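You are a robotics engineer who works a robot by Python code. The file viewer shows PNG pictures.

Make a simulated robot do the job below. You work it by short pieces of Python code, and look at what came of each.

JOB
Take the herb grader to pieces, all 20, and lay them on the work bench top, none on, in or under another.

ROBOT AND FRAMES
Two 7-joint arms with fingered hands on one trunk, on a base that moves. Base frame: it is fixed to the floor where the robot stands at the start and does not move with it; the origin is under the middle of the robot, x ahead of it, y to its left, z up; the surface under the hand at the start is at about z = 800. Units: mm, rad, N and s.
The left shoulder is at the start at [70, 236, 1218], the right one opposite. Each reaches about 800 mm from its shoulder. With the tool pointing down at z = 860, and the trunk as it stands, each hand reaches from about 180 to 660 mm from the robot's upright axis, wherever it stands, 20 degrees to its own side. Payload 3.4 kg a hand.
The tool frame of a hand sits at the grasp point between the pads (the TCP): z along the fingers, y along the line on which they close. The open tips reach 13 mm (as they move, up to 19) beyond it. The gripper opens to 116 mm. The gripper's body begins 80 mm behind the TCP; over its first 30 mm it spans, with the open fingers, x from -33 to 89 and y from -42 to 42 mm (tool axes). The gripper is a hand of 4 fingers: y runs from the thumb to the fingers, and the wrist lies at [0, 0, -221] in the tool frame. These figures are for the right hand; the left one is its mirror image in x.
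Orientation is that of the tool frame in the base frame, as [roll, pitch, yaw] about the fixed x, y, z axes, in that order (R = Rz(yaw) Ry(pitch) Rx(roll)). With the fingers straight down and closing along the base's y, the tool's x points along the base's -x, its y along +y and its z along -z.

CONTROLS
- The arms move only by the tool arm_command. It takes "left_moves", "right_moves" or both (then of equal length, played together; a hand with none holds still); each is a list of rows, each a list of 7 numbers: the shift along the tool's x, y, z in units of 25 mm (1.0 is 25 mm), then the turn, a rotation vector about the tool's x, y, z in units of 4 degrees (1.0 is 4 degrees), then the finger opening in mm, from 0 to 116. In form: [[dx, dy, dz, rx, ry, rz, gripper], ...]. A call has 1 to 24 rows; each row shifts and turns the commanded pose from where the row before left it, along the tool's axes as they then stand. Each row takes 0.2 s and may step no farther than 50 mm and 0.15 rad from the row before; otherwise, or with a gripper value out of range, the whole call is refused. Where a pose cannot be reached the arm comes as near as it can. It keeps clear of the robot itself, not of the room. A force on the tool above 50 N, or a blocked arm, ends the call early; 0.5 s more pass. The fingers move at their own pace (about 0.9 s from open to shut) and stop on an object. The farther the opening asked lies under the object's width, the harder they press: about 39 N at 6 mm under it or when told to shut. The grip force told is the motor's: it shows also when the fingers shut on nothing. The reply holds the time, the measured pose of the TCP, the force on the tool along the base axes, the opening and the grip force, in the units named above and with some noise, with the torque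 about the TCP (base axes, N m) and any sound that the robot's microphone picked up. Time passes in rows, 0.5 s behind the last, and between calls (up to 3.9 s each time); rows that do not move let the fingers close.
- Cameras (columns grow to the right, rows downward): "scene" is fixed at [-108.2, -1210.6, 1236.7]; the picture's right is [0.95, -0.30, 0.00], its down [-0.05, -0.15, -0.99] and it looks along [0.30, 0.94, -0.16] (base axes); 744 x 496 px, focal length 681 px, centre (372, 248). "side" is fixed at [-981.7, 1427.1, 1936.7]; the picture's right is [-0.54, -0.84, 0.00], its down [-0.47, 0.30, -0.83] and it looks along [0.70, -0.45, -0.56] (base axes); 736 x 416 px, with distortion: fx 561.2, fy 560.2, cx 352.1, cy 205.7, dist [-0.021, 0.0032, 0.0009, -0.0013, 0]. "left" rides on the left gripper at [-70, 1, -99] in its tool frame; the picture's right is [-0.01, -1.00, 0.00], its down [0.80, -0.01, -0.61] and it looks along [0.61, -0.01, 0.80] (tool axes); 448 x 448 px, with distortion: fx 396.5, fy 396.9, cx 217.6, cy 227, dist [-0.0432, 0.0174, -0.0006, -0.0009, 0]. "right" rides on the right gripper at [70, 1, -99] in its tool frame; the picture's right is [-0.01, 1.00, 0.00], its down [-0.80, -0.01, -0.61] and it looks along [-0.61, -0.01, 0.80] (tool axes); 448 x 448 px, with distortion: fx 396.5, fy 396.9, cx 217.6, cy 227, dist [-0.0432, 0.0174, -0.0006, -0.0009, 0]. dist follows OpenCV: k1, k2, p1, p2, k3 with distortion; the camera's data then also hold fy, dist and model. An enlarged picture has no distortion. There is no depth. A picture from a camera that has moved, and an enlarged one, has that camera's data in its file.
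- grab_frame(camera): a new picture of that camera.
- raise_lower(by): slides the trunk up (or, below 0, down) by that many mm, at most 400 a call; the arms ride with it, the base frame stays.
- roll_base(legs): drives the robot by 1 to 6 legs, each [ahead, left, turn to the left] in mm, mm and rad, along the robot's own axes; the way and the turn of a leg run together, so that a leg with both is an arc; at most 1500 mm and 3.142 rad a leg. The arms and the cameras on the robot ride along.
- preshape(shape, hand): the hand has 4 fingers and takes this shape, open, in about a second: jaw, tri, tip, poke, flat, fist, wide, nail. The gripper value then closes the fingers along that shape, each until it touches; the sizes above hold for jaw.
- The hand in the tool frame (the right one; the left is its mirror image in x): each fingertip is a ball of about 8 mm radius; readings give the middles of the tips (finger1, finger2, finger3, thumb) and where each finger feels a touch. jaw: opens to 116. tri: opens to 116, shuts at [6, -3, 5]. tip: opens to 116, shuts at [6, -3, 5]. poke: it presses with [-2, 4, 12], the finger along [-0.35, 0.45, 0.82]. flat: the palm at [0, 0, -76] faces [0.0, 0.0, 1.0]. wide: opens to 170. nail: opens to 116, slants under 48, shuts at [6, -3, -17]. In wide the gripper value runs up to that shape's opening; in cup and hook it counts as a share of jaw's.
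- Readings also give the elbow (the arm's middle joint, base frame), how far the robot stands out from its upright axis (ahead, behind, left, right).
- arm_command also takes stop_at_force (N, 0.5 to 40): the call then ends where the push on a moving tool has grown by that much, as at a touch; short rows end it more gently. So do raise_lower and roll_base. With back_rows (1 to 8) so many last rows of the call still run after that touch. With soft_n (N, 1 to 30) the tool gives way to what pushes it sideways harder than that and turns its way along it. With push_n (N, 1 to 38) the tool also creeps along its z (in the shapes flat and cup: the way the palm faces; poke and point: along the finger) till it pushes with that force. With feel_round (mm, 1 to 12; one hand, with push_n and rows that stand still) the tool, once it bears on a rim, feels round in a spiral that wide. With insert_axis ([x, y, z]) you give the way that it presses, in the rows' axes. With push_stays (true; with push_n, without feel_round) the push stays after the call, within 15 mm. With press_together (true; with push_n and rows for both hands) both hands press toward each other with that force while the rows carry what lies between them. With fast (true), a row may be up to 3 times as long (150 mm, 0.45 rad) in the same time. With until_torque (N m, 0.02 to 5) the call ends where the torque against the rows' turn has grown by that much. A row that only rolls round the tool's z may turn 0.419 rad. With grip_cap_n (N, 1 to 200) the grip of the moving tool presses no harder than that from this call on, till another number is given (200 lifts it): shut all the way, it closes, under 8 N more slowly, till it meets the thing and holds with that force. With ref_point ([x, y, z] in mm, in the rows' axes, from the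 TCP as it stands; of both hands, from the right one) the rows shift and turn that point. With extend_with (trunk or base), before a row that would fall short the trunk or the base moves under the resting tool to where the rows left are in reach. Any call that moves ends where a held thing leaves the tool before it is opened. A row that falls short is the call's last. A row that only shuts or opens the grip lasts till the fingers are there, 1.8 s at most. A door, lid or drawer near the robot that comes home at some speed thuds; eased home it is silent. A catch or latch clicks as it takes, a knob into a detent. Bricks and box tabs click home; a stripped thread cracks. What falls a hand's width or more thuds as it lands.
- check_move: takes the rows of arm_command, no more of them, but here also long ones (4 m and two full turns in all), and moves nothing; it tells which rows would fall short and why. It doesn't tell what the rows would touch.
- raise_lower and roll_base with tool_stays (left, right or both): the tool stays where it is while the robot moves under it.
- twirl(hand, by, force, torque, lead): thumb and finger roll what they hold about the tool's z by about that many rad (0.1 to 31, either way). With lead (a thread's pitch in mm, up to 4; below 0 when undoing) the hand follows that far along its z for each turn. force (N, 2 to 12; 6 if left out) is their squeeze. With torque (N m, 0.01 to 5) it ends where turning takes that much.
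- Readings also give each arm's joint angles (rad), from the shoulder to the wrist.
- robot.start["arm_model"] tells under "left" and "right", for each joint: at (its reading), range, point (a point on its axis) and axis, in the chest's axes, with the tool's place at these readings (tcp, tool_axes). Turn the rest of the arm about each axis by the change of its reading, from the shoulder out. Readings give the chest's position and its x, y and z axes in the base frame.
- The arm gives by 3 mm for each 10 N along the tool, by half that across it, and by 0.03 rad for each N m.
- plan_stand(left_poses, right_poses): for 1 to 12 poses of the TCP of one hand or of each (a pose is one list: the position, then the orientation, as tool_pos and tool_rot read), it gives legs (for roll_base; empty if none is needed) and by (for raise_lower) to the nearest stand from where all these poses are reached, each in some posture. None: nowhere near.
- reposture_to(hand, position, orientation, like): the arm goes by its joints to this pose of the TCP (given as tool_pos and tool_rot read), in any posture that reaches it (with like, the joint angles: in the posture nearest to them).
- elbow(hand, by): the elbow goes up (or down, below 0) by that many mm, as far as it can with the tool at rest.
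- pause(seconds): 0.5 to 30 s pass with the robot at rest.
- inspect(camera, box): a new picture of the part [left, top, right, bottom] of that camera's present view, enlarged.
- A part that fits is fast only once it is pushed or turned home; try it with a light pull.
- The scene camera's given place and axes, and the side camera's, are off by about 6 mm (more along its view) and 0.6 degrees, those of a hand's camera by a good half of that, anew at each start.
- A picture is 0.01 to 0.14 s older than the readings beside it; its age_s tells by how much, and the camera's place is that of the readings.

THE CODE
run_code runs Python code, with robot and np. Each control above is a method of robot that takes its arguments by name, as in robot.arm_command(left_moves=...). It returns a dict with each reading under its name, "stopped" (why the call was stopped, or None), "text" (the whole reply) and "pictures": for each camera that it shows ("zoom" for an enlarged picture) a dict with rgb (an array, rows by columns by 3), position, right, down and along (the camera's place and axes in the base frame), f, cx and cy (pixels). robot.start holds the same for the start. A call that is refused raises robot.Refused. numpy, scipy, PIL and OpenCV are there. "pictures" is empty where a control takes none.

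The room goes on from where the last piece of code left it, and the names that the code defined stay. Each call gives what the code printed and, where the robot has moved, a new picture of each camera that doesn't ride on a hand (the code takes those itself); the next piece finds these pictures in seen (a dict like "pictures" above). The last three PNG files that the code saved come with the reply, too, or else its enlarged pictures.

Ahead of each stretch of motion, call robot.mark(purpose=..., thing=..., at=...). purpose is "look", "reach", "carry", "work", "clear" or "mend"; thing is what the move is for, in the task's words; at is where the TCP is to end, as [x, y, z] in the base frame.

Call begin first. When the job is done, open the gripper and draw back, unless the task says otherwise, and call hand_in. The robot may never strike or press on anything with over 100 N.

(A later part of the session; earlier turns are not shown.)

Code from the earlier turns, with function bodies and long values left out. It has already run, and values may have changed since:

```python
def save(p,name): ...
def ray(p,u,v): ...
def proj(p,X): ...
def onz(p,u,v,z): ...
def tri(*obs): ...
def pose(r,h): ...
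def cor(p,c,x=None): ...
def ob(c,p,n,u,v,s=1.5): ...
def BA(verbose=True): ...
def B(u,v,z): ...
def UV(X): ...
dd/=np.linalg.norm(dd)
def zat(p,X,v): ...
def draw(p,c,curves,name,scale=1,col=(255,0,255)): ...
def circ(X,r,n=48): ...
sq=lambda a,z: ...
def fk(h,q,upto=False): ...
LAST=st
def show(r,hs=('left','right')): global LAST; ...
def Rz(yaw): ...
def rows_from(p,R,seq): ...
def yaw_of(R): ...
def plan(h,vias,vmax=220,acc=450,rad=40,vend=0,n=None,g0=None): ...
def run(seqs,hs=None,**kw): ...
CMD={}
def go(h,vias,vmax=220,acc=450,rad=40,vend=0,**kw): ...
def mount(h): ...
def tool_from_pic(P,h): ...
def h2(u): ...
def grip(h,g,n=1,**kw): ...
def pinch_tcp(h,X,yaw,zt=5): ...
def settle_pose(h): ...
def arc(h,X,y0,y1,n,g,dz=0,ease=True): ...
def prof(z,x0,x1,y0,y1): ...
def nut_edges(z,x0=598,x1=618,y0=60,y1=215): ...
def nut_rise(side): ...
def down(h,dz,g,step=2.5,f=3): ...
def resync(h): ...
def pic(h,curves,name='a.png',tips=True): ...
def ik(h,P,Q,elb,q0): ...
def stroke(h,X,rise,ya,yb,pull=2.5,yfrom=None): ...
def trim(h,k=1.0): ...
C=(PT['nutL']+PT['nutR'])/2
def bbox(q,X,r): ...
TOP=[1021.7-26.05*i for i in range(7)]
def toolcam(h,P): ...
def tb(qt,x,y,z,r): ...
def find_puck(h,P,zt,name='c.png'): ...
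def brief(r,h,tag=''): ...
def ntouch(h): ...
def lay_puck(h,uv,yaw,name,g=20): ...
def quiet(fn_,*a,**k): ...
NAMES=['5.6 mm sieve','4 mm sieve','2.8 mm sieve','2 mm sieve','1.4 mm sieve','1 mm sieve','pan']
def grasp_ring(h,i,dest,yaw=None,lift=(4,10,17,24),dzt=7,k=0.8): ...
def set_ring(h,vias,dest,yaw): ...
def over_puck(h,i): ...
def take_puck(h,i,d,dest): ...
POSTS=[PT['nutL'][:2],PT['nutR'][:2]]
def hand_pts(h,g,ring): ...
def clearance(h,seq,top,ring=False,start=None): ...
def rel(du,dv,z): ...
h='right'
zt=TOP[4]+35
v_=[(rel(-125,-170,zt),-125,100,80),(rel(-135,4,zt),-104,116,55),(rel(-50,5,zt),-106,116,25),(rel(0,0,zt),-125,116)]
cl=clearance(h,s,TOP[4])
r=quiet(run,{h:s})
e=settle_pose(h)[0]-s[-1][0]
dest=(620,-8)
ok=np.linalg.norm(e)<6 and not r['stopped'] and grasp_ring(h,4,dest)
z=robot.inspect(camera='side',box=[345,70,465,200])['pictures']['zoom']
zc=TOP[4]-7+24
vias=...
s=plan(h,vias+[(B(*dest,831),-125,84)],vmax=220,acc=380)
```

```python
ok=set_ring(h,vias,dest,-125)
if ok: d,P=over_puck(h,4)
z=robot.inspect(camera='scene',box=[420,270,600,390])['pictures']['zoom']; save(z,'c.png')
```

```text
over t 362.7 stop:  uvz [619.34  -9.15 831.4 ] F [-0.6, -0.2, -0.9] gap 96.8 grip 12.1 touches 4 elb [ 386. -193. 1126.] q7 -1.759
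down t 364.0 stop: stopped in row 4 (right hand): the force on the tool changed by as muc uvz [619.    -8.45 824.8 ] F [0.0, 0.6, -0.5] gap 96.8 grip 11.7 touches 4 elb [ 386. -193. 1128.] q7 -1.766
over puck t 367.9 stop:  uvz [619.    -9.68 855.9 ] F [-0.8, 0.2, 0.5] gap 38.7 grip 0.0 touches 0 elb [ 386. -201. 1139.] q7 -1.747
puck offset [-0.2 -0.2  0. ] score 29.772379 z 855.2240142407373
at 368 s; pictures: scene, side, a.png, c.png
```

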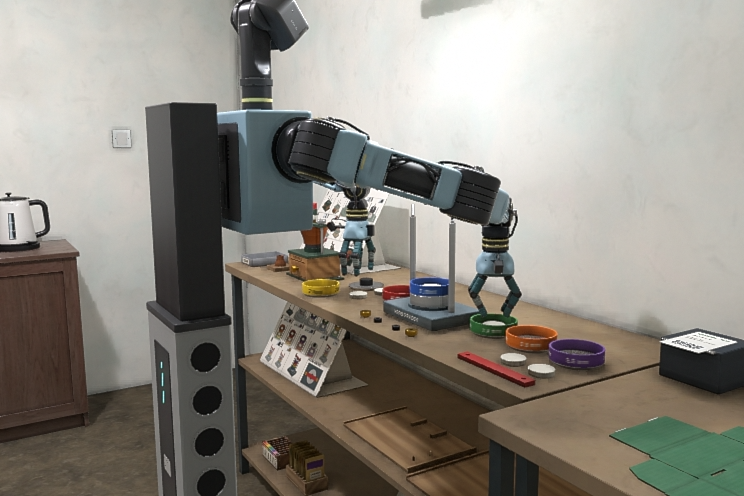

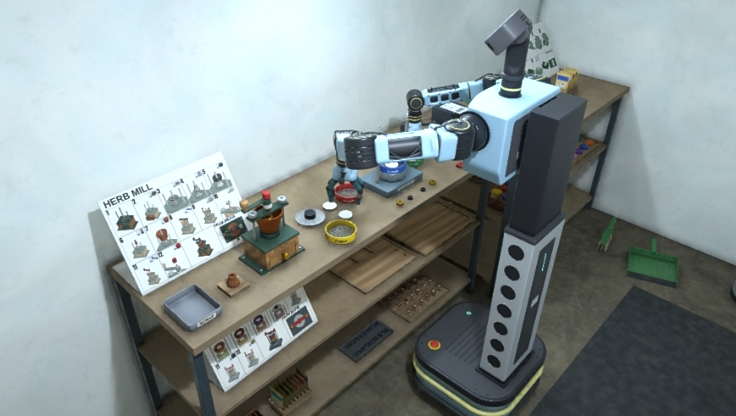

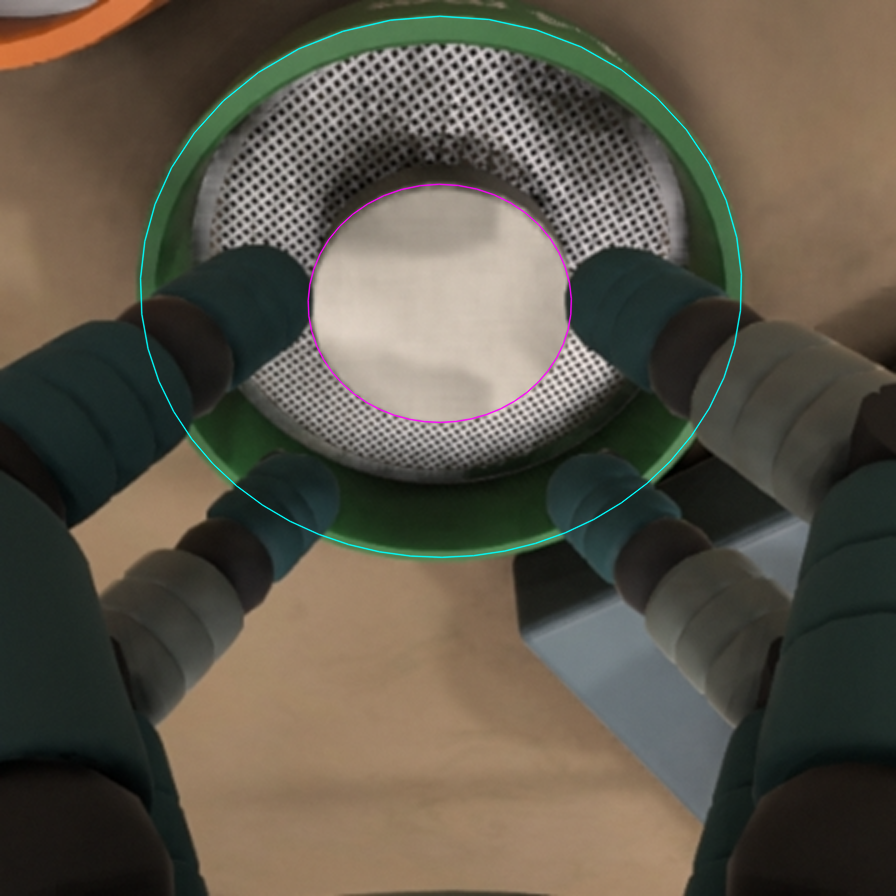

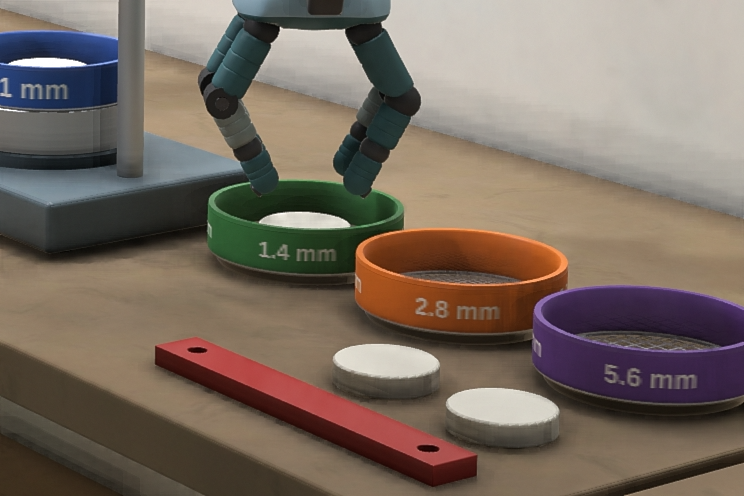

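```python
ok=take_puck(h,4,d,(515,-112))
if ok: ok=lay_puck(h,(515,-112),-155,'puck of the 1.4 mm sieve')
assert ok
h='left'; zt=TOP[5]+35; trim(h,0.7)
v_=[(rel(-125,170,zt),-66,100,80),(rel(-135,-4,zt),-76,116,55),(rel(-50,-5,zt),-74,116,25),(rel(0,0,zt),-55,116)]
s=plan(h,v_,vmax=210); cl=clearance(h,s,TOP[5]); print(len(s),cl)
assert min(c[0] for c in cl.values())>15
robot.mark(purpose='reach',thing=NAMES[5],at=list(C+[0,0,TOP[5]-7]))
r=quiet(run,{h:s}); brief(r,h,'reach')
P=pic(h,[circ(C+[0,0,TOP[5]],52.5),circ(C+[0,0,TOP[5]-12.3],25)],'a.png')
e=settle_pose(h)[0]-s[-1][0]; print('off',UV(e))
z=robot.inspect(camera='scene',box=[350,150,490,330])['pictures']['zoom']; save(z,'c.png')
```

```text
in t 370.5 stop: stopped in row 9 (right hand): the force on the tool changed by as muc uvz [619.6   -8.91 824.  ] F [0.7, 0.7, 0.1] gap 41.6 grip 0.0 touches 0 elb [ 384. -191. 1122.] q7 -1.768
   touch None
grip t 371.7 stop:  uvz [619.33  -7.09 821.1 ] F [-1.0, 0.0, 1.6] gap 32.3 grip 10.6 touches 4 elb [ 387. -192. 1122.] q7 -1.772
   touch [[17.4, 21.3, 5.0], [-17.9, 16.3, 2.6], [-13.4, -18.9, 4.9], [17.1, -19.4, 2.7]]
lift t 373.4 stop:  uvz [618.92  -8.74 857.7 ] F [0.0, -0.2, 0.2] gap 32.0 grip 9.8 touches 4 elb [ 385. -198. 1137.] q7 -1.745
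over t 376.1 stop:  uvz [ 515.1  -113.16  819.  ] F [0.9, 0.5, 0.3] gap 31.9 grip 10.0 touches 4 elb [ 295. -298. 1142.] q7 -1.211
down t 377.5 stop: stopped in row 4 (right hand): the force on the tool changed by as muc uvz [ 515.17 -111.63  812.5 ] F [-0.2, -0.7, 0.2] gap 31.9 grip 10.0 touches 4 elb [ 294. -296. 1143.] q7 -1.211
clear t 379.9 stop:  uvz [ 514.97 -110.34  882.5 ] F [-0.7, -0.7, 0.3] gap 76.7 grip 0.1 touches 0 elb [ 288. -306. 1160.] q7 -1.199
15 {'postL': (np.float64(18.6), 'cam', [576.0, 169.0, 926.0]), 'postR': (np.float64(23.4), 'box', [553.0, 167.0, 926.0]), 'stack': (np.float64(20.7), 'finger', [468.0, 191.0, 926.0])}
reach t 383.9 stop:  uvz [574.55 169.95 924.5 ] F [0.5, 0.6, 0.8] gap 115.1 grip 0.1 touches 0 elb [ 426.  434. 1209.] q7 1.77
tcp by camera [576.45 169.16 924.79] -55.2
off [ 0.04 -0.   -1.66]
at 384 s; pictures: scene, side, b.png, a.png, c.png
```

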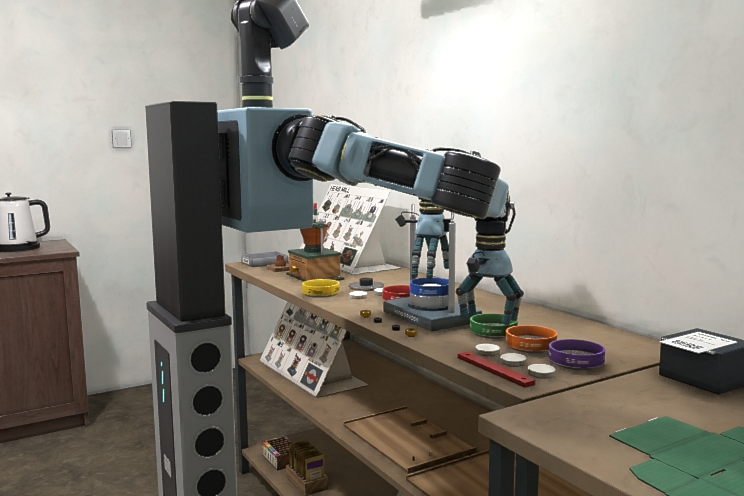

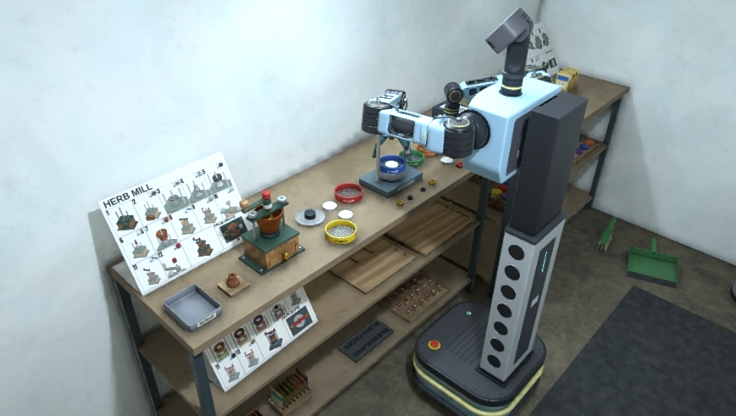

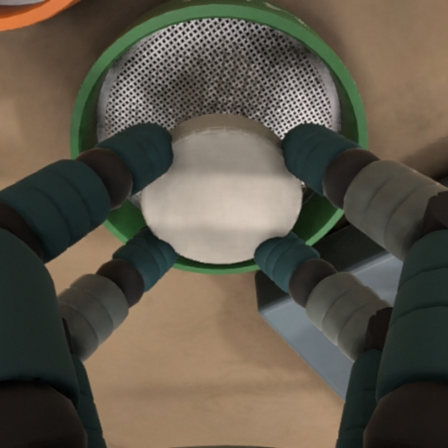

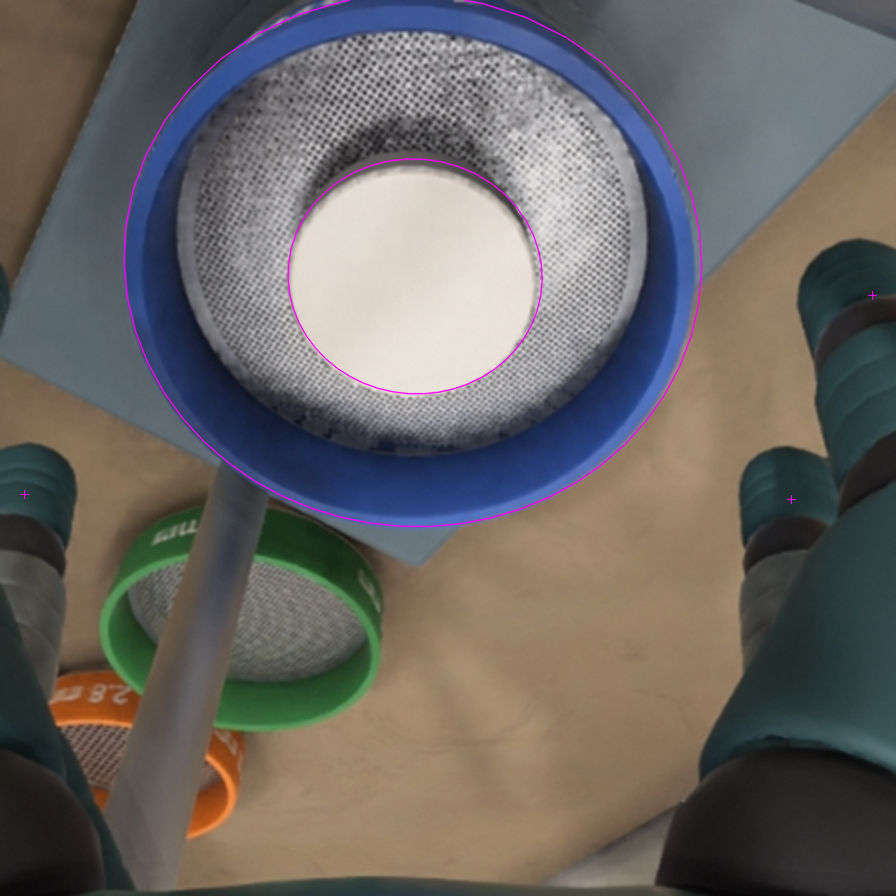

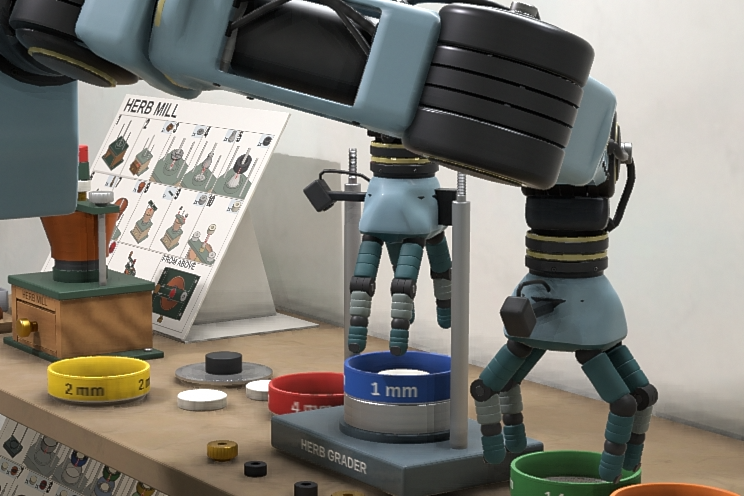

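```python
dest=(472,362)
ok=grasp_ring(h,5,dest)
z=robot.inspect(camera='scene',box=[370,220,480,340])['pictures']['zoom']; save(z,'b.png')
zc=TOP[5]-7+24
vias=[(rel(-50,0,zc),-70,84,25),(rel(-120,4,zc),-74,84,50),(rel(-110,175,zc-12),-57,84,50)]
s=plan(h,vias+[(B(*dest,831),-55,84)],vmax=220,acc=380); cl=clearance(h,s,TOP[6],True); print(ok,len(s),cl)
ok=ok and min(c[0] for c in cl.values())>14
vias[-1]=(B(*dest,zc-10),-55,84,45)
s=plan(h,vias+[(B(*dest,831),-55,84)],vmax=220,acc=380); cl=clearance(h,s,TOP[6],True); print(ok,len(s),cl)
ok=ok and min(c[0] for c in cl.values())>14
if ok: ok=set_ring(h,vias,dest,-55)
if ok: d,P=over_puck(h,5)
```

```text
grip t 386.2 stop:  uvz [574.55 169.54 883.5 ] F [-0.1, 0.0, 0.1] gap 91.4 grip 12.1 touches 4 elb [ 427.  424. 1188.] q7 1.756
   tips [[-18.9, 53.4, 4.9], [19.1, 53.9, 4.8], [19.3, -52.8, 5.1], [-18.4, -53.2, 5.1]]
lift t 387.7 stop:  uvz [574.89 169.25 908.8 ] F [0.3, -0.1, -0.8] gap 91.3 grip 11.9 touches 4 elb [ 425.  427. 1196.] q7 1.763
True 12 {'postL': (np.float64(18.6), 'cam', [576.0, 169.0, 908.0]), 'postR': (np.float64(20.2), 'ring', [573.0, 169.0, 909.0]), 'stack': (np.float64(17.2), 'ring', [480.0, 198.0, 907.0])}
True 12 {'postL': (np.float64(18.6), 'cam', [576.0, 169.0, 908.0]), 'postR': (np.float64(20.2), 'ring', [572.0, 169.0, 909.0]), 'stack': (np.float64(17.6), 'ring', [479.0, 203.0, 907.0])}
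over t 391.1 stop:  uvz [472.32 363.38 831.  ] F [-0.1, 0.1, -0.5] gap 90.9 grip 11.8 touches 4 elb [ 340.  601. 1188.] q7 1.78
down t 392.7 stop: stopped in row 5 (left hand): the force on the tool changed by as much uvz [471.06 362.86 824.5 ] F [0.2, -0.2, -0.8] gap 90.9 grip 12.4 touches 4 elb [ 339.  599. 1185.] q7 1.782
over puck t 396.4 stop:  uvz [471.28 364.15 853.9 ] F [0.4, -0.2, 0.8] gap 37.1 grip 0.1 touches 0 elb [ 334.  606. 1193.] q7 1.775
puck offset [2.2 2.4 0. ] score 25.437742 z 854.6221058120328
at 396 s; pictures: scene, side, b.png, a.png
```

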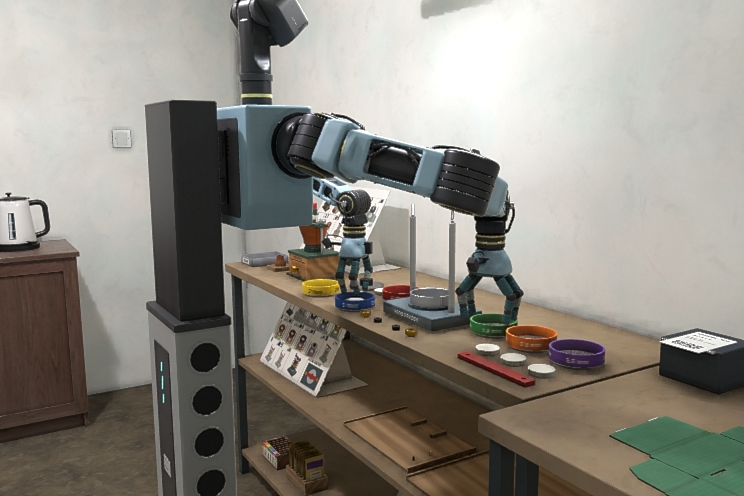

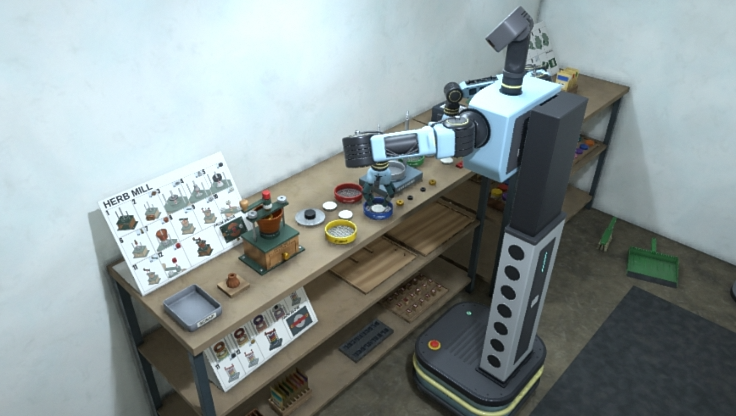

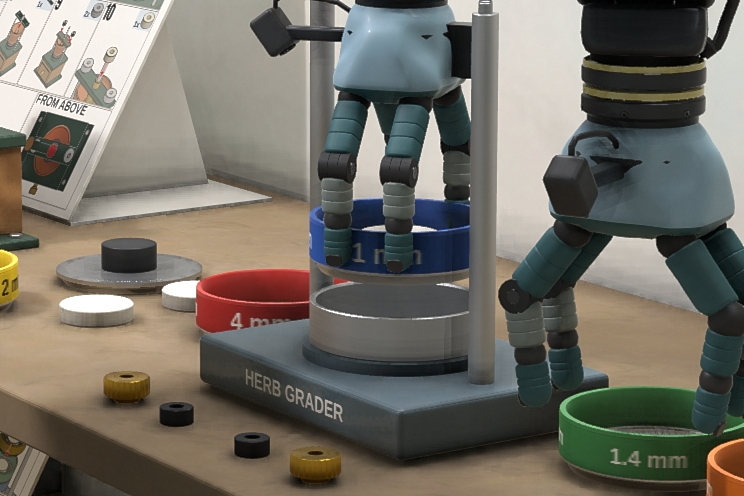

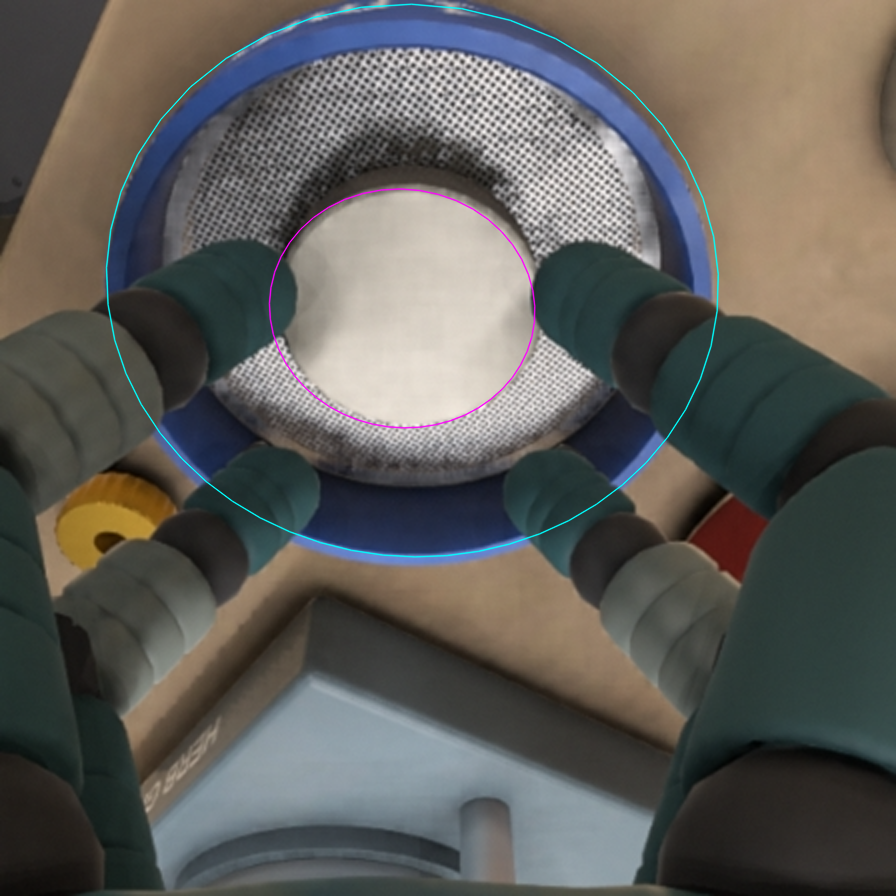

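```python
ok=take_puck(h,5,np.array([1.4,1.4,0]),(460,459))
if ok: ok=lay_puck(h,(460,459),-90,'puck of the 1 mm sieve')
z=robot.inspect(camera='side',box=[280,150,440,260])['pictures']['zoom']; save(z,'c.png')
z=robot.inspect(camera='scene',box=[395,275,465,320])['pictures']['zoom']; save(z,'a.png')
Z=cor(z,'scene')
print([(zz,proj(Z,C+dd*52.5+[0,0,zz])[0].round()) for zz in (865.4,838,829)])
Mc=np.array(LAST['chest axes']).T; c=np.array(LAST['chest position'])
_,_,pts,_=fk('right',LAST['right_joint angles']); S_=Mc@pts[1]+c; print('shoulder',UV(S_))
Wr=C+[0,0,859+221]; ax=(Wr-S_); L=np.linalg.norm(ax); ax/=L; a_=(275**2-305**2+L*L)/(2*L); rr=np.sqrt(275**2-a_**2)
up=np.array([0,0,1.])-ax*ax[2]; up/=np.linalg.norm(up); sd=np.cross(ax,up)
for ph in (-15,0,15,30,45,60):
    E=S_+ax*a_+rr*(np.cos(np.radians(ph))*sd+np.sin(np.radians(ph))*up); dn=(E-Wr)/305; w=np.r_[POSTS[1],1076]-Wr
    print(ph,UV(E).round(),round(np.linalg.norm(w-dn*(w@dn))))
```

```text
in t 398.9 stop: stopped in row 9 (left hand): the force on the tool changed by as much uvz [470.34 361.19 821.8 ] F [-0.1, 0.0, 0.5] gap 41.2 grip 0.2 touches 0 elb [ 339.  602. 1184.] q7 1.784
   touch None
grip t 400.0 stop:  uvz [471.09 360.9  821.9 ] F [0.6, -0.6, 0.9] gap 33.7 grip 7.3 touches 4 elb [ 337.  601. 1182.] q7 1.785
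   touch [[-16.1, 17.8, 2.7], [16.1, 19.7, 4.9], [16.5, -18.0, 2.8], [-16.5, -20.2, 4.3]]
lift t 401.5 stop:  uvz [470.48 361.77 860.4 ] F [0.8, 0.8, -0.1] gap 33.8 grip 6.4 touches 4 elb [ 331.  608. 1197.] q7 1.777
over t 403.8 stop:  uvz [457.95 460.16 820.  ] F [-0.5, 0.4, 0.5] gap 33.3 grip 7.4 touches 4 elb [ 266.  651. 1189.] q7 0.885
down t 405.4 stop: stopped in row 4 (left hand): the force on the tool changed by as much uvz [459.63 459.44 813.8 ] F [0.2, -0.4, -0.1] gap 33.9 grip 7.8 touches 4 elb [ 270.  647. 1187.] q7 0.888
clear t 407.6 stop:  uvz [459.73 459.41 882.7 ] F [0.0, 0.0, 0.0] gap 75.3 grip 0.0 touches 0 elb [ 249.  659. 1206.] q7 0.855
[(865.4, array([384., 240.])), (838, array([383., 359.])), (829, array([383., 398.]))]
shoulder [ 148.15  -80.71 1216.71]
-15 [ 405.  -80. 1119.] 47
0 [ 416.  -80. 1153.] 48
15 [ 421.  -71. 1186.] 51
30 [ 422.  -55. 1217.] 56
45 [ 418.  -33. 1244.] 62
60 [ 409.   -6. 1265.] 67
at 408 s; pictures: scene, side, b.png, c.png, a.png
```

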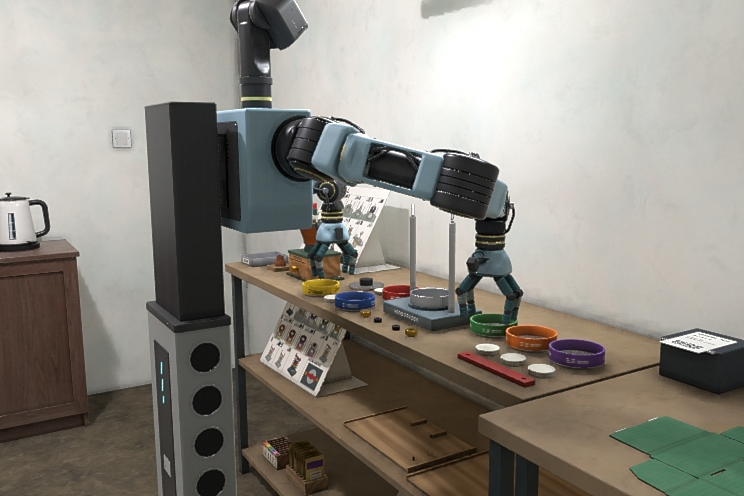

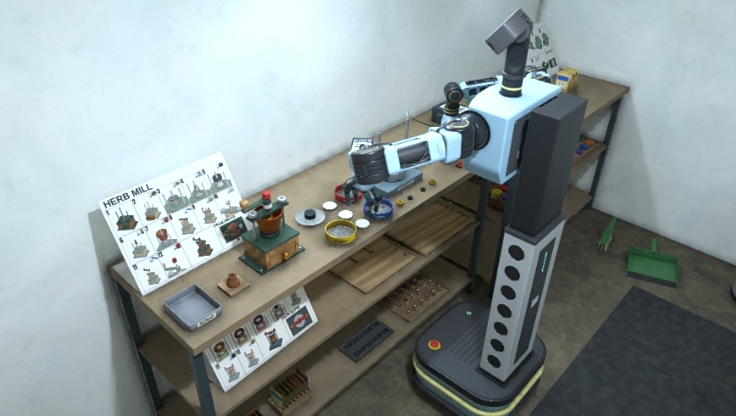

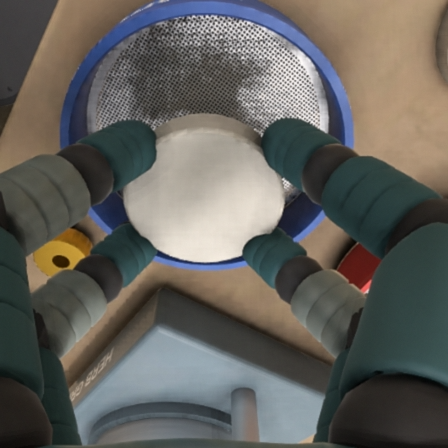

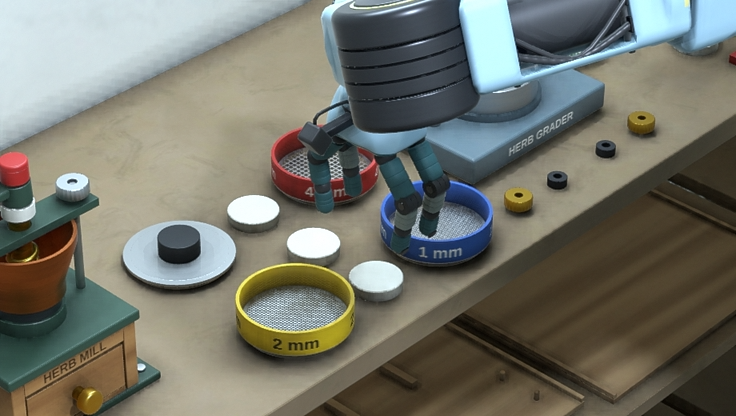

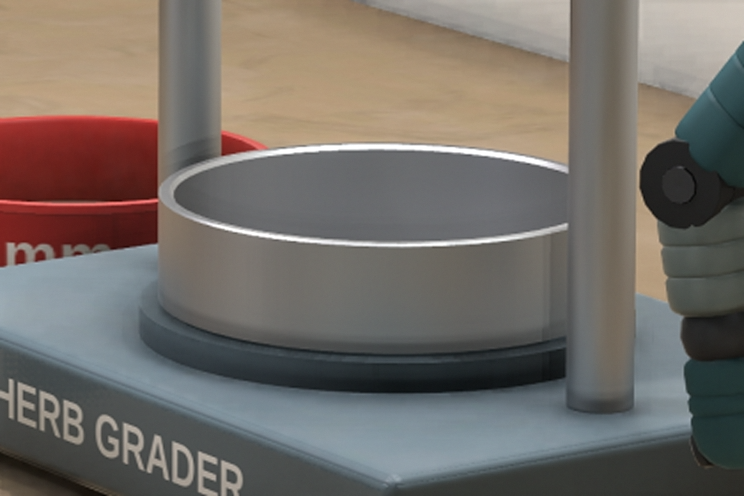

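```python
z=robot.inspect(camera='side',box=[425,65,515,125])['pictures']['zoom']
p,R=pose(LAST,'right'); Wn=p-R[:,2]*221; En=np.array(LAST['right_elbow']); dn=(En-Wn)/np.linalg.norm(En-Wn)
sd=np.cross(dn,[0,0,1.]); sd/=np.linalg.norm(sd); up=np.cross(sd,dn)
def boxes(a,b,ls): return [np.array([Wn+dn*l+sd*a*i+up*b*j for i,j in ((1,1),(1,-1),(-1,-1),(-1,1),(1,1))]) for l in ls]
draw(z,'side',boxes(25,25,(65,))+[np.array([Wn,En])],'a.png',1)
z=robot.inspect(camera='scene',box=[320,165,400,235])['pictures']['zoom']
p,R=pose(LAST,'left'); Wn=p-R[:,2]*221; En=np.array(LAST['left_elbow']); dn=(En-Wn)/np.linalg.norm(En-Wn)
sd=np.cross(dn,[0,0,1.]); sd/=np.linalg.norm(sd); up=np.cross(sd,dn)
z=robot.inspect(camera='scene',box=[295,160,365,230])['pictures']['zoom']
draw(z,'scene',boxes(25,25,(0,65))+[np.array([Wn,En])],'b.png',1)
z=robot.inspect(camera='side',box=[335,120,425,200])['pictures']['zoom']
draw(z,'side',boxes(25,25,(0,65))+[np.array([Wn,En])],'c.png',1)
```

```text
at 408 s; pictures: a.png, b.png, c.png
```

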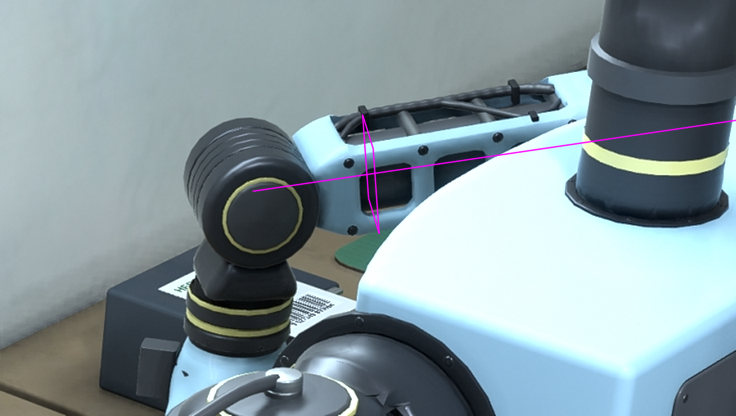

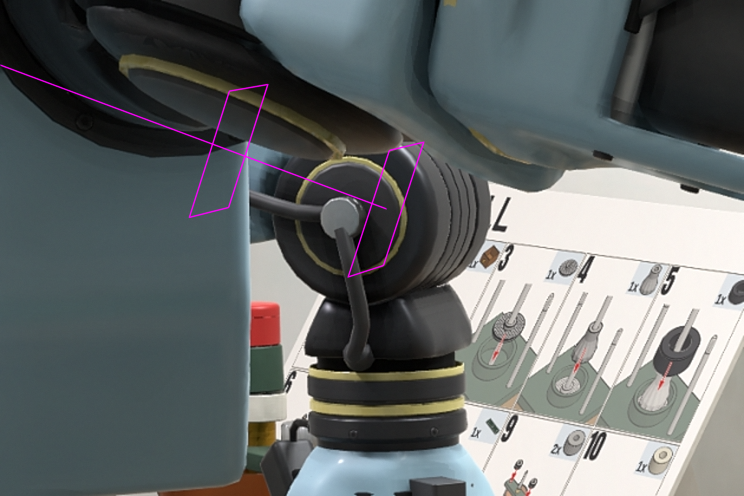

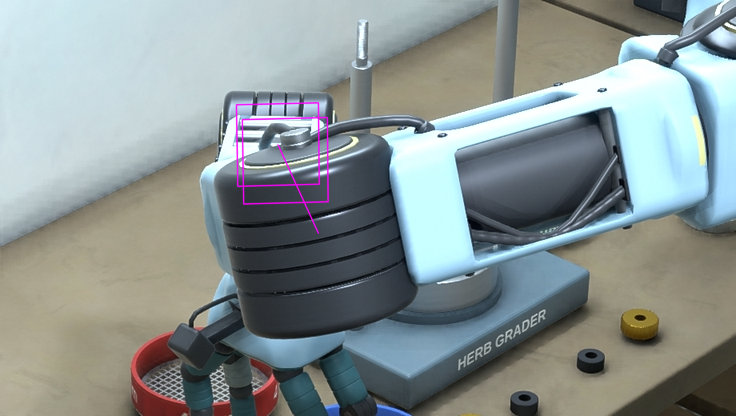

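```python
TOP[6]=864.3
h='right'; zt=TOP[6]+35; trim(h,0.7)
v_=[(rel(-125,-150,zt),-125,100,70),(rel(-135,4,zt),-104,116,55),(rel(-50,5,zt),-106,116,25),(rel(0,0,zt),-125,116)]
s=plan(h,v_,vmax=210); cl=clearance(h,s,TOP[6]); print(len(s),cl)
assert min(c[0] for c in cl.values())>14
robot.mark(purpose='reach',thing='pan',at=list(C+[0,0,TOP[6]-4]))
r=quiet(run,{h:s}); brief(r,h,'reach')
assert not r['stopped']
r=robot.elbow(hand='right',by=85); LAST=r; brief(r,h,'elbow'); print(r['right_joint angles'])
P=pic(h,[circ(C+[0,0,TOP[6]],52.5)],'a.png')
e=settle_pose(h)[0]-s[-1][0]; print('off',UV(e))
z=robot.inspect(camera='scene',box=[370,150,500,330])['pictures']['zoom']; save(z,'c.png')
```

```text
15 {'postL': (np.float64(23.5), 'box', [553.0, 171.0, 899.0]), 'postR': (np.float64(18.1), 'cam', [576.0, 169.0, 899.0]), 'stack': (np.float64(20.8), 'finger', [464.0, 145.0, 899.0])}
reach t 411.6 stop:  uvz [576.71 169.52 900.3 ] F [-0.4, -0.1, 0.2] gap 116.0 grip 0.1 touches 0 elb [ 413.  -96. 1135.] q7 -1.415
elbow t 412.8 stop:  uvz [576.74 169.62 900.2 ] F [-0.6, 0.8, -0.3] gap 116.0 grip 0.1 touches 0 elb [ 430.  -87. 1220.] q7 -1.379
[1.59, 0.15, -1.929, 1.319, 1.681, -1.229, -1.379]
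tcp by camera [577.55 169.39 900.57] -124.9
off [1.14 0.23 1.27]
at 413 s; pictures: scene, side, a.png, c.png
```

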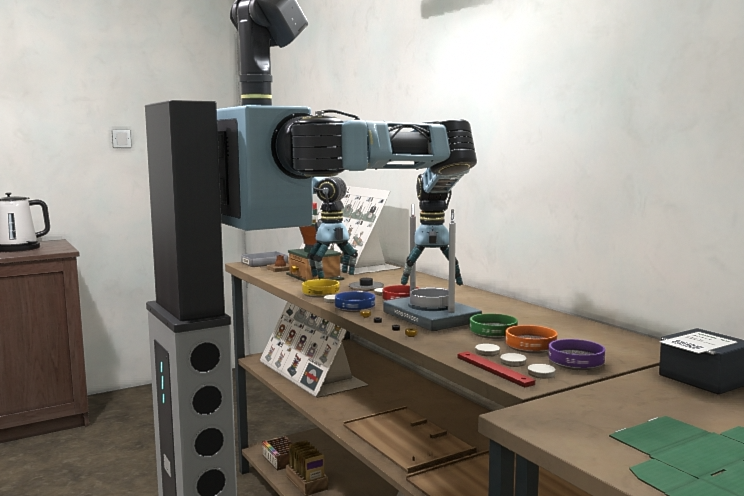

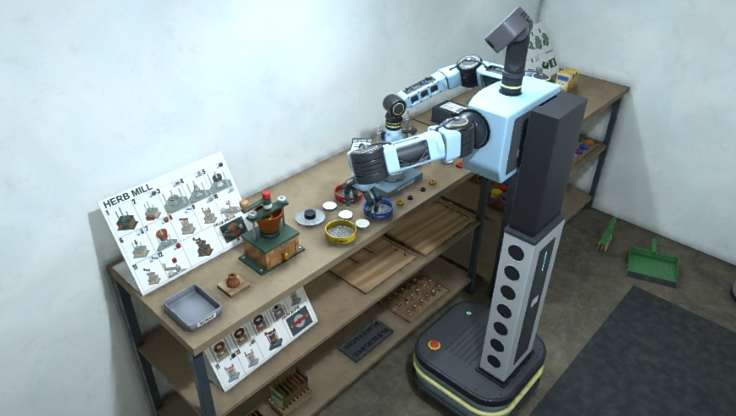

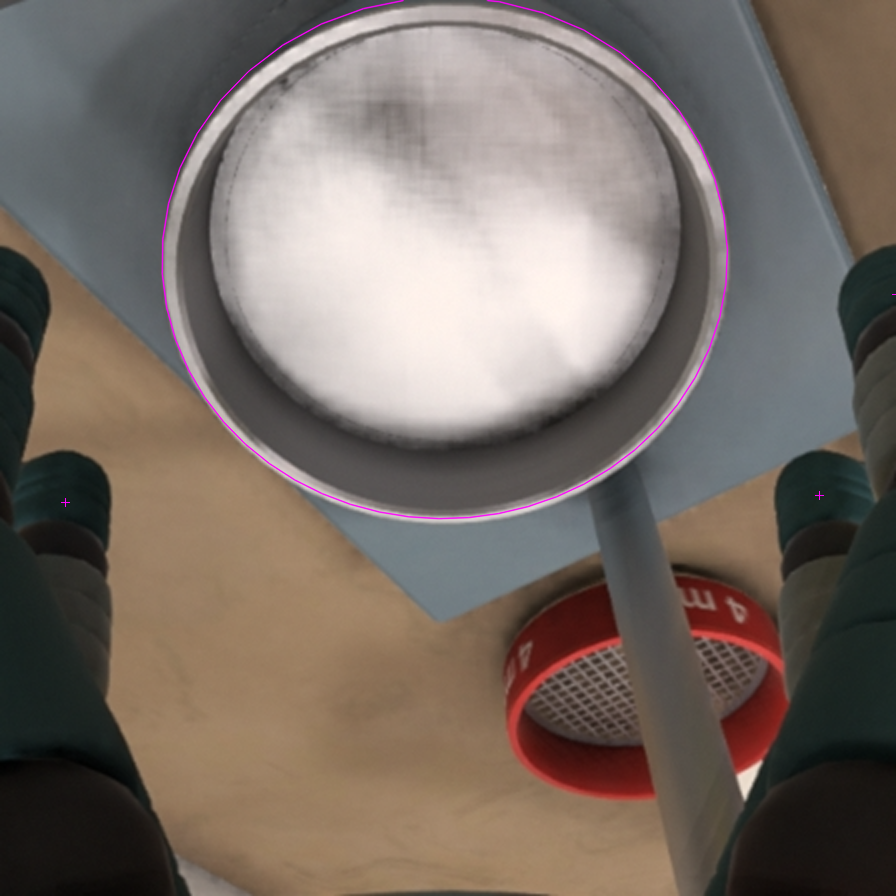

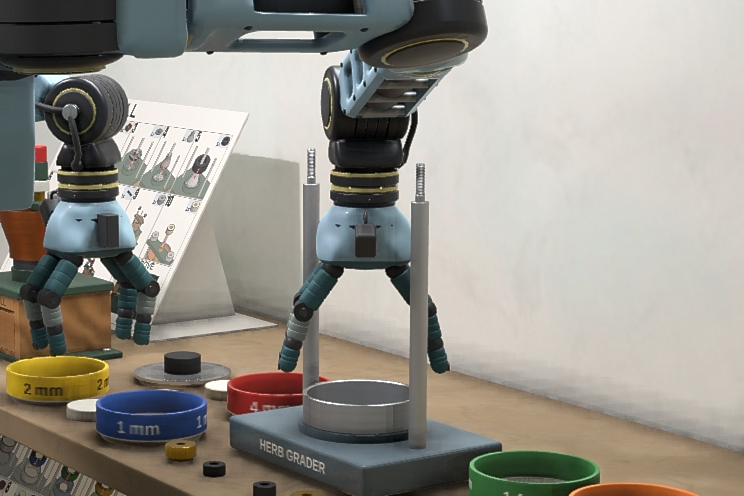

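```python
dest=(468,-15)
ok=grasp_ring(h,6,dest,dzt=5,lift=(4,10,17,24,29))
z=robot.inspect(camera='scene',box=[390,255,480,330])['pictures']['zoom']; save(z,'b.png')
Z=cor(z,'scene'); pz=settle_pose(h)[0][2]
print(pz,[(zz,proj(Z,C+dd*r_+[0,0,pz+zz])[0].round()) for zz,r_ in ((5,52.5),(-20,52.5),(-25,48.5),(-30,48.5))])
zc=TOP[6]-5+29
vias=[(rel(-50,1,zc),-110,84,25),(rel(-120,-4,zc),-106,84,50),(B(*dest,zc-5),-125,84,40)]
s=plan(h,vias+[(B(*dest,834),-125,84)],vmax=220,acc=380); print(ok,len(s),clearance(h,s,838,True))
```

```text
grip t 415.2 stop:  uvz [576.35 168.48 857.9 ] F [-1.0, -0.5, -0.3] gap 92.9 grip 12.0 touches 4 elb [ 430.  -76. 1192.] q7 -1.391
   tips [[18.7, 53.0, 4.8], [-19.1, 53.7, 4.9], [-19.3, -53.5, 4.9], [19.1, -53.4, 4.6]]
lift t 416.9 stop:  uvz [576.45 168.04 888.4 ] F [0.6, 0.6, -0.9] gap 92.9 grip 11.7 touches 4 elb [ 432.  -88. 1211.] q7 -1.377
888.3745773603661 [(5, array([347., 200.])), (-20, array([347., 268.])), (-25, array([347., 279.])), (-30, array([347., 293.]))]
True 12 {'postL': (np.float64(20.5), 'ring', [575.0, 169.0, 888.0]), 'postR': (np.float64(18.1), 'cam', [576.0, 169.0, 888.0]), 'stack': (np.float64(25.7), 'ring', [478.0, 137.0, 887.0])}
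at 417 s; pictures: scene, side, b.png
```

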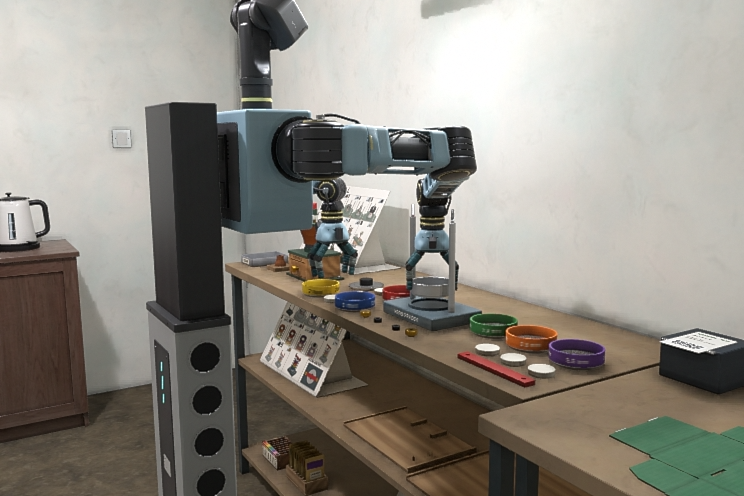

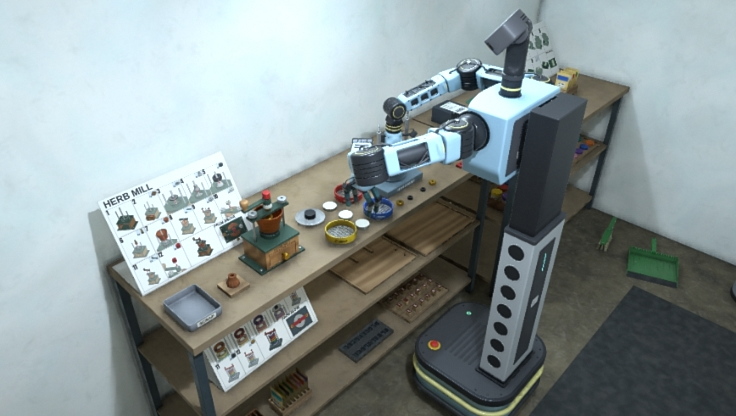

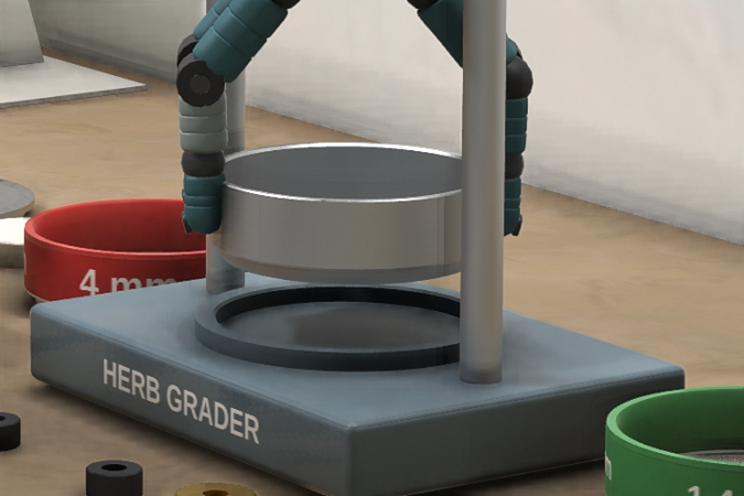

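```python
r=quiet(run,{h:s}); brief(r,h,'over')
assert not r['stopped'] and ntouch(h)>=3
r=quiet(down,h,13,84,f=2.5); brief(r,h,'down')
assert r['stopped'] or pose(r,h)[0][2]<827
p0,Q0=resync(h); trim('left',0.7)
ER=B(430,-60,1010); EL=B(425,470,1010)
robot.mark(purpose='clear',thing='pan',at=list(ER))
r=quiet(run,{h:[(p0,Q0,110)]}); brief(r,h,'open')
sR=plan('right',[(p0+[0,0,90],-125,110,45),(ER,-125,116)],vmax=200)
sL=plan('left',[(EL,-90,116)],vmax=200,n=len(sR))
r=run({'right':sR,'left':sL})
z=robot.inspect(camera='scene',box=[290,255,470,350])['pictures']['zoom']; save(z,'a.png')
z=robot.inspect(camera='scene',box=[420,285,630,400])['pictures']['zoom']; save(z,'b.png')
z=robot.inspect(camera='side',box=[280,130,480,255])['pictures']['zoom']; save(z,'c.png')
```

```text
over t 419.8 stop:  uvz [466.87 -16.23 832.5 ] F [-0.4, 0.3, -1.1] gap 92.6 grip 12.3 touches 4 elb [ 363. -253. 1217.] q7 -1.258
down t 421.5 stop: stopped in row 6 (right hand): the force on the tool changed by as muc uvz [466.99 -14.92 825.  ] F [-0.2, -0.5, -1.0] gap 92.6 grip 11.6 touches 4 elb [ 362. -252. 1209.] q7 -1.251
open t 422.5 stop:  uvz [468.01 -16.2  825.7 ] F [-0.6, 0.1, -0.6] gap 110.9 grip 0.1 touches 0 elb [ 366. -253. 1214.] q7 -1.251
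t 424.7 stopped: None
  right uvz [ 430.81  -59.95 1011.2 ] yaw -125.1 tilt [-0.3  0.2] F [-0.8, 0.6, -0.6] gap 115.8 grip 0.2 q [2.098, 1.211, -2.047, 2.36, 1.716, -1.457, -1.428] elb [ 267. -316. 1263.]
  left uvz [ 424.15  469.66 1007.4 ] yaw -90.0 tilt [0.1 0.1] F [-0.6, -0.3, -0.2] gap 115.8 grip 0.2 q [1.721, 1.52, -1.66, 2.351, -1.525, 1.607, 0.826] elb [ 197.  673. 1217.]
   err right [0.81 0.05 1.2 ] rows 8
   err left [-0.85 -0.34 -2.6 ] rows 8
    ["left joints allow a turn about the tool's z of: [3.84, -2.094]", "right joints allow a turn about the tool's z of: [4.363, -1.571]"]
at 425 s; pictures: scene, side, a.png, b.png, c.png
```

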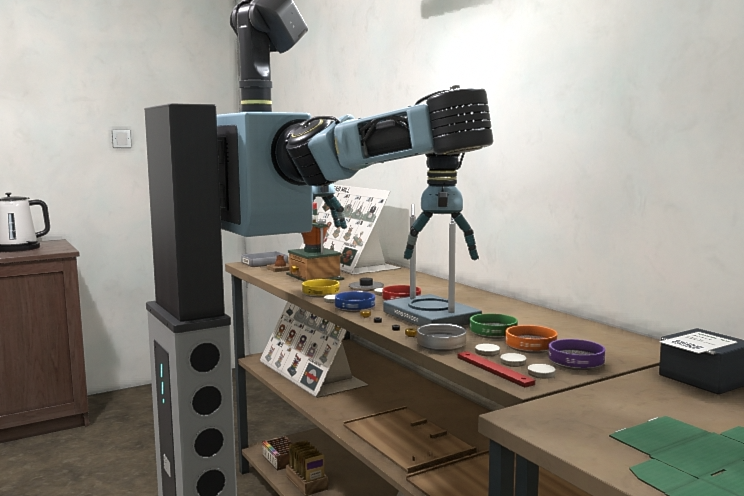

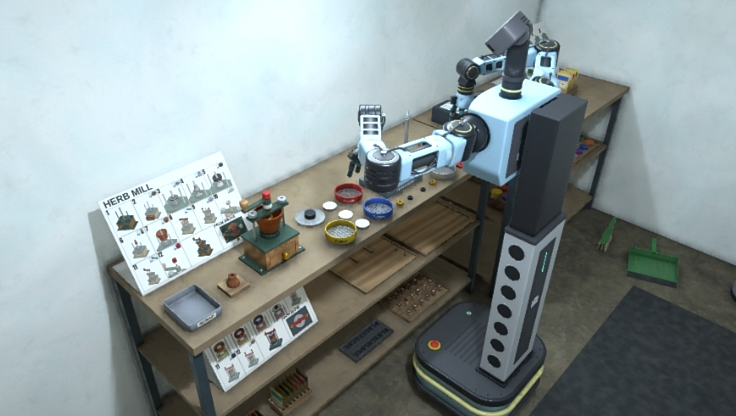

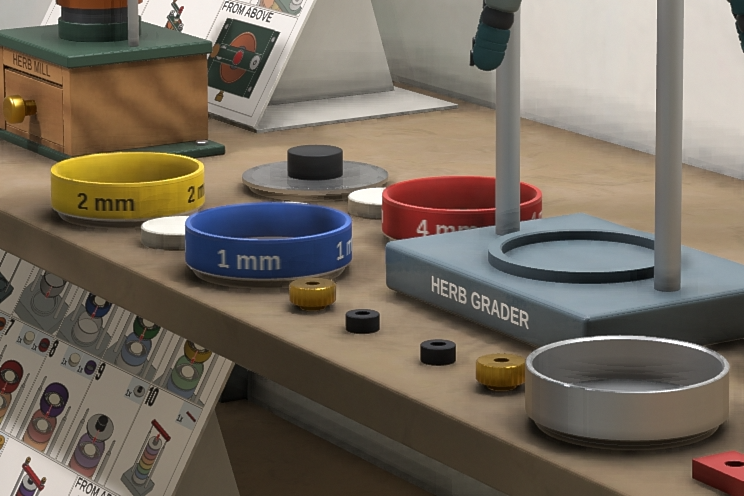

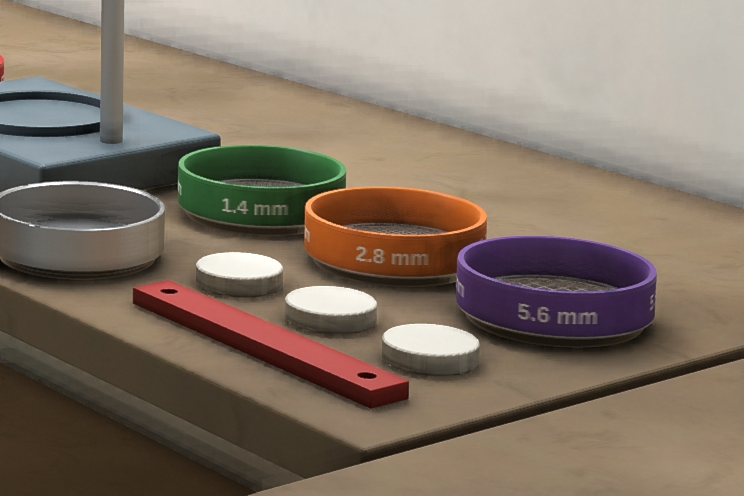

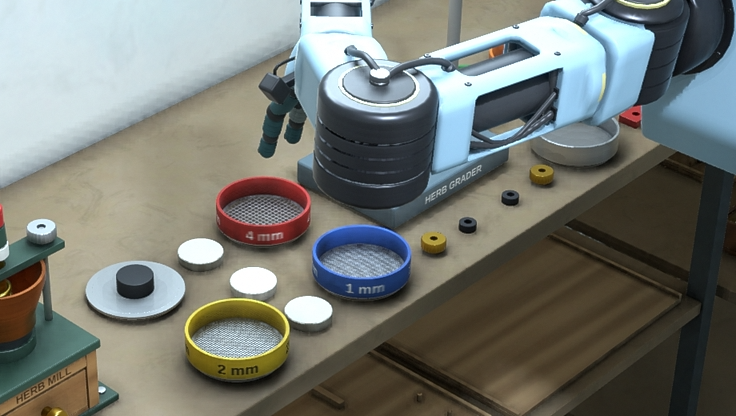

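Request:
hand_in()

```text
Handed in.
```

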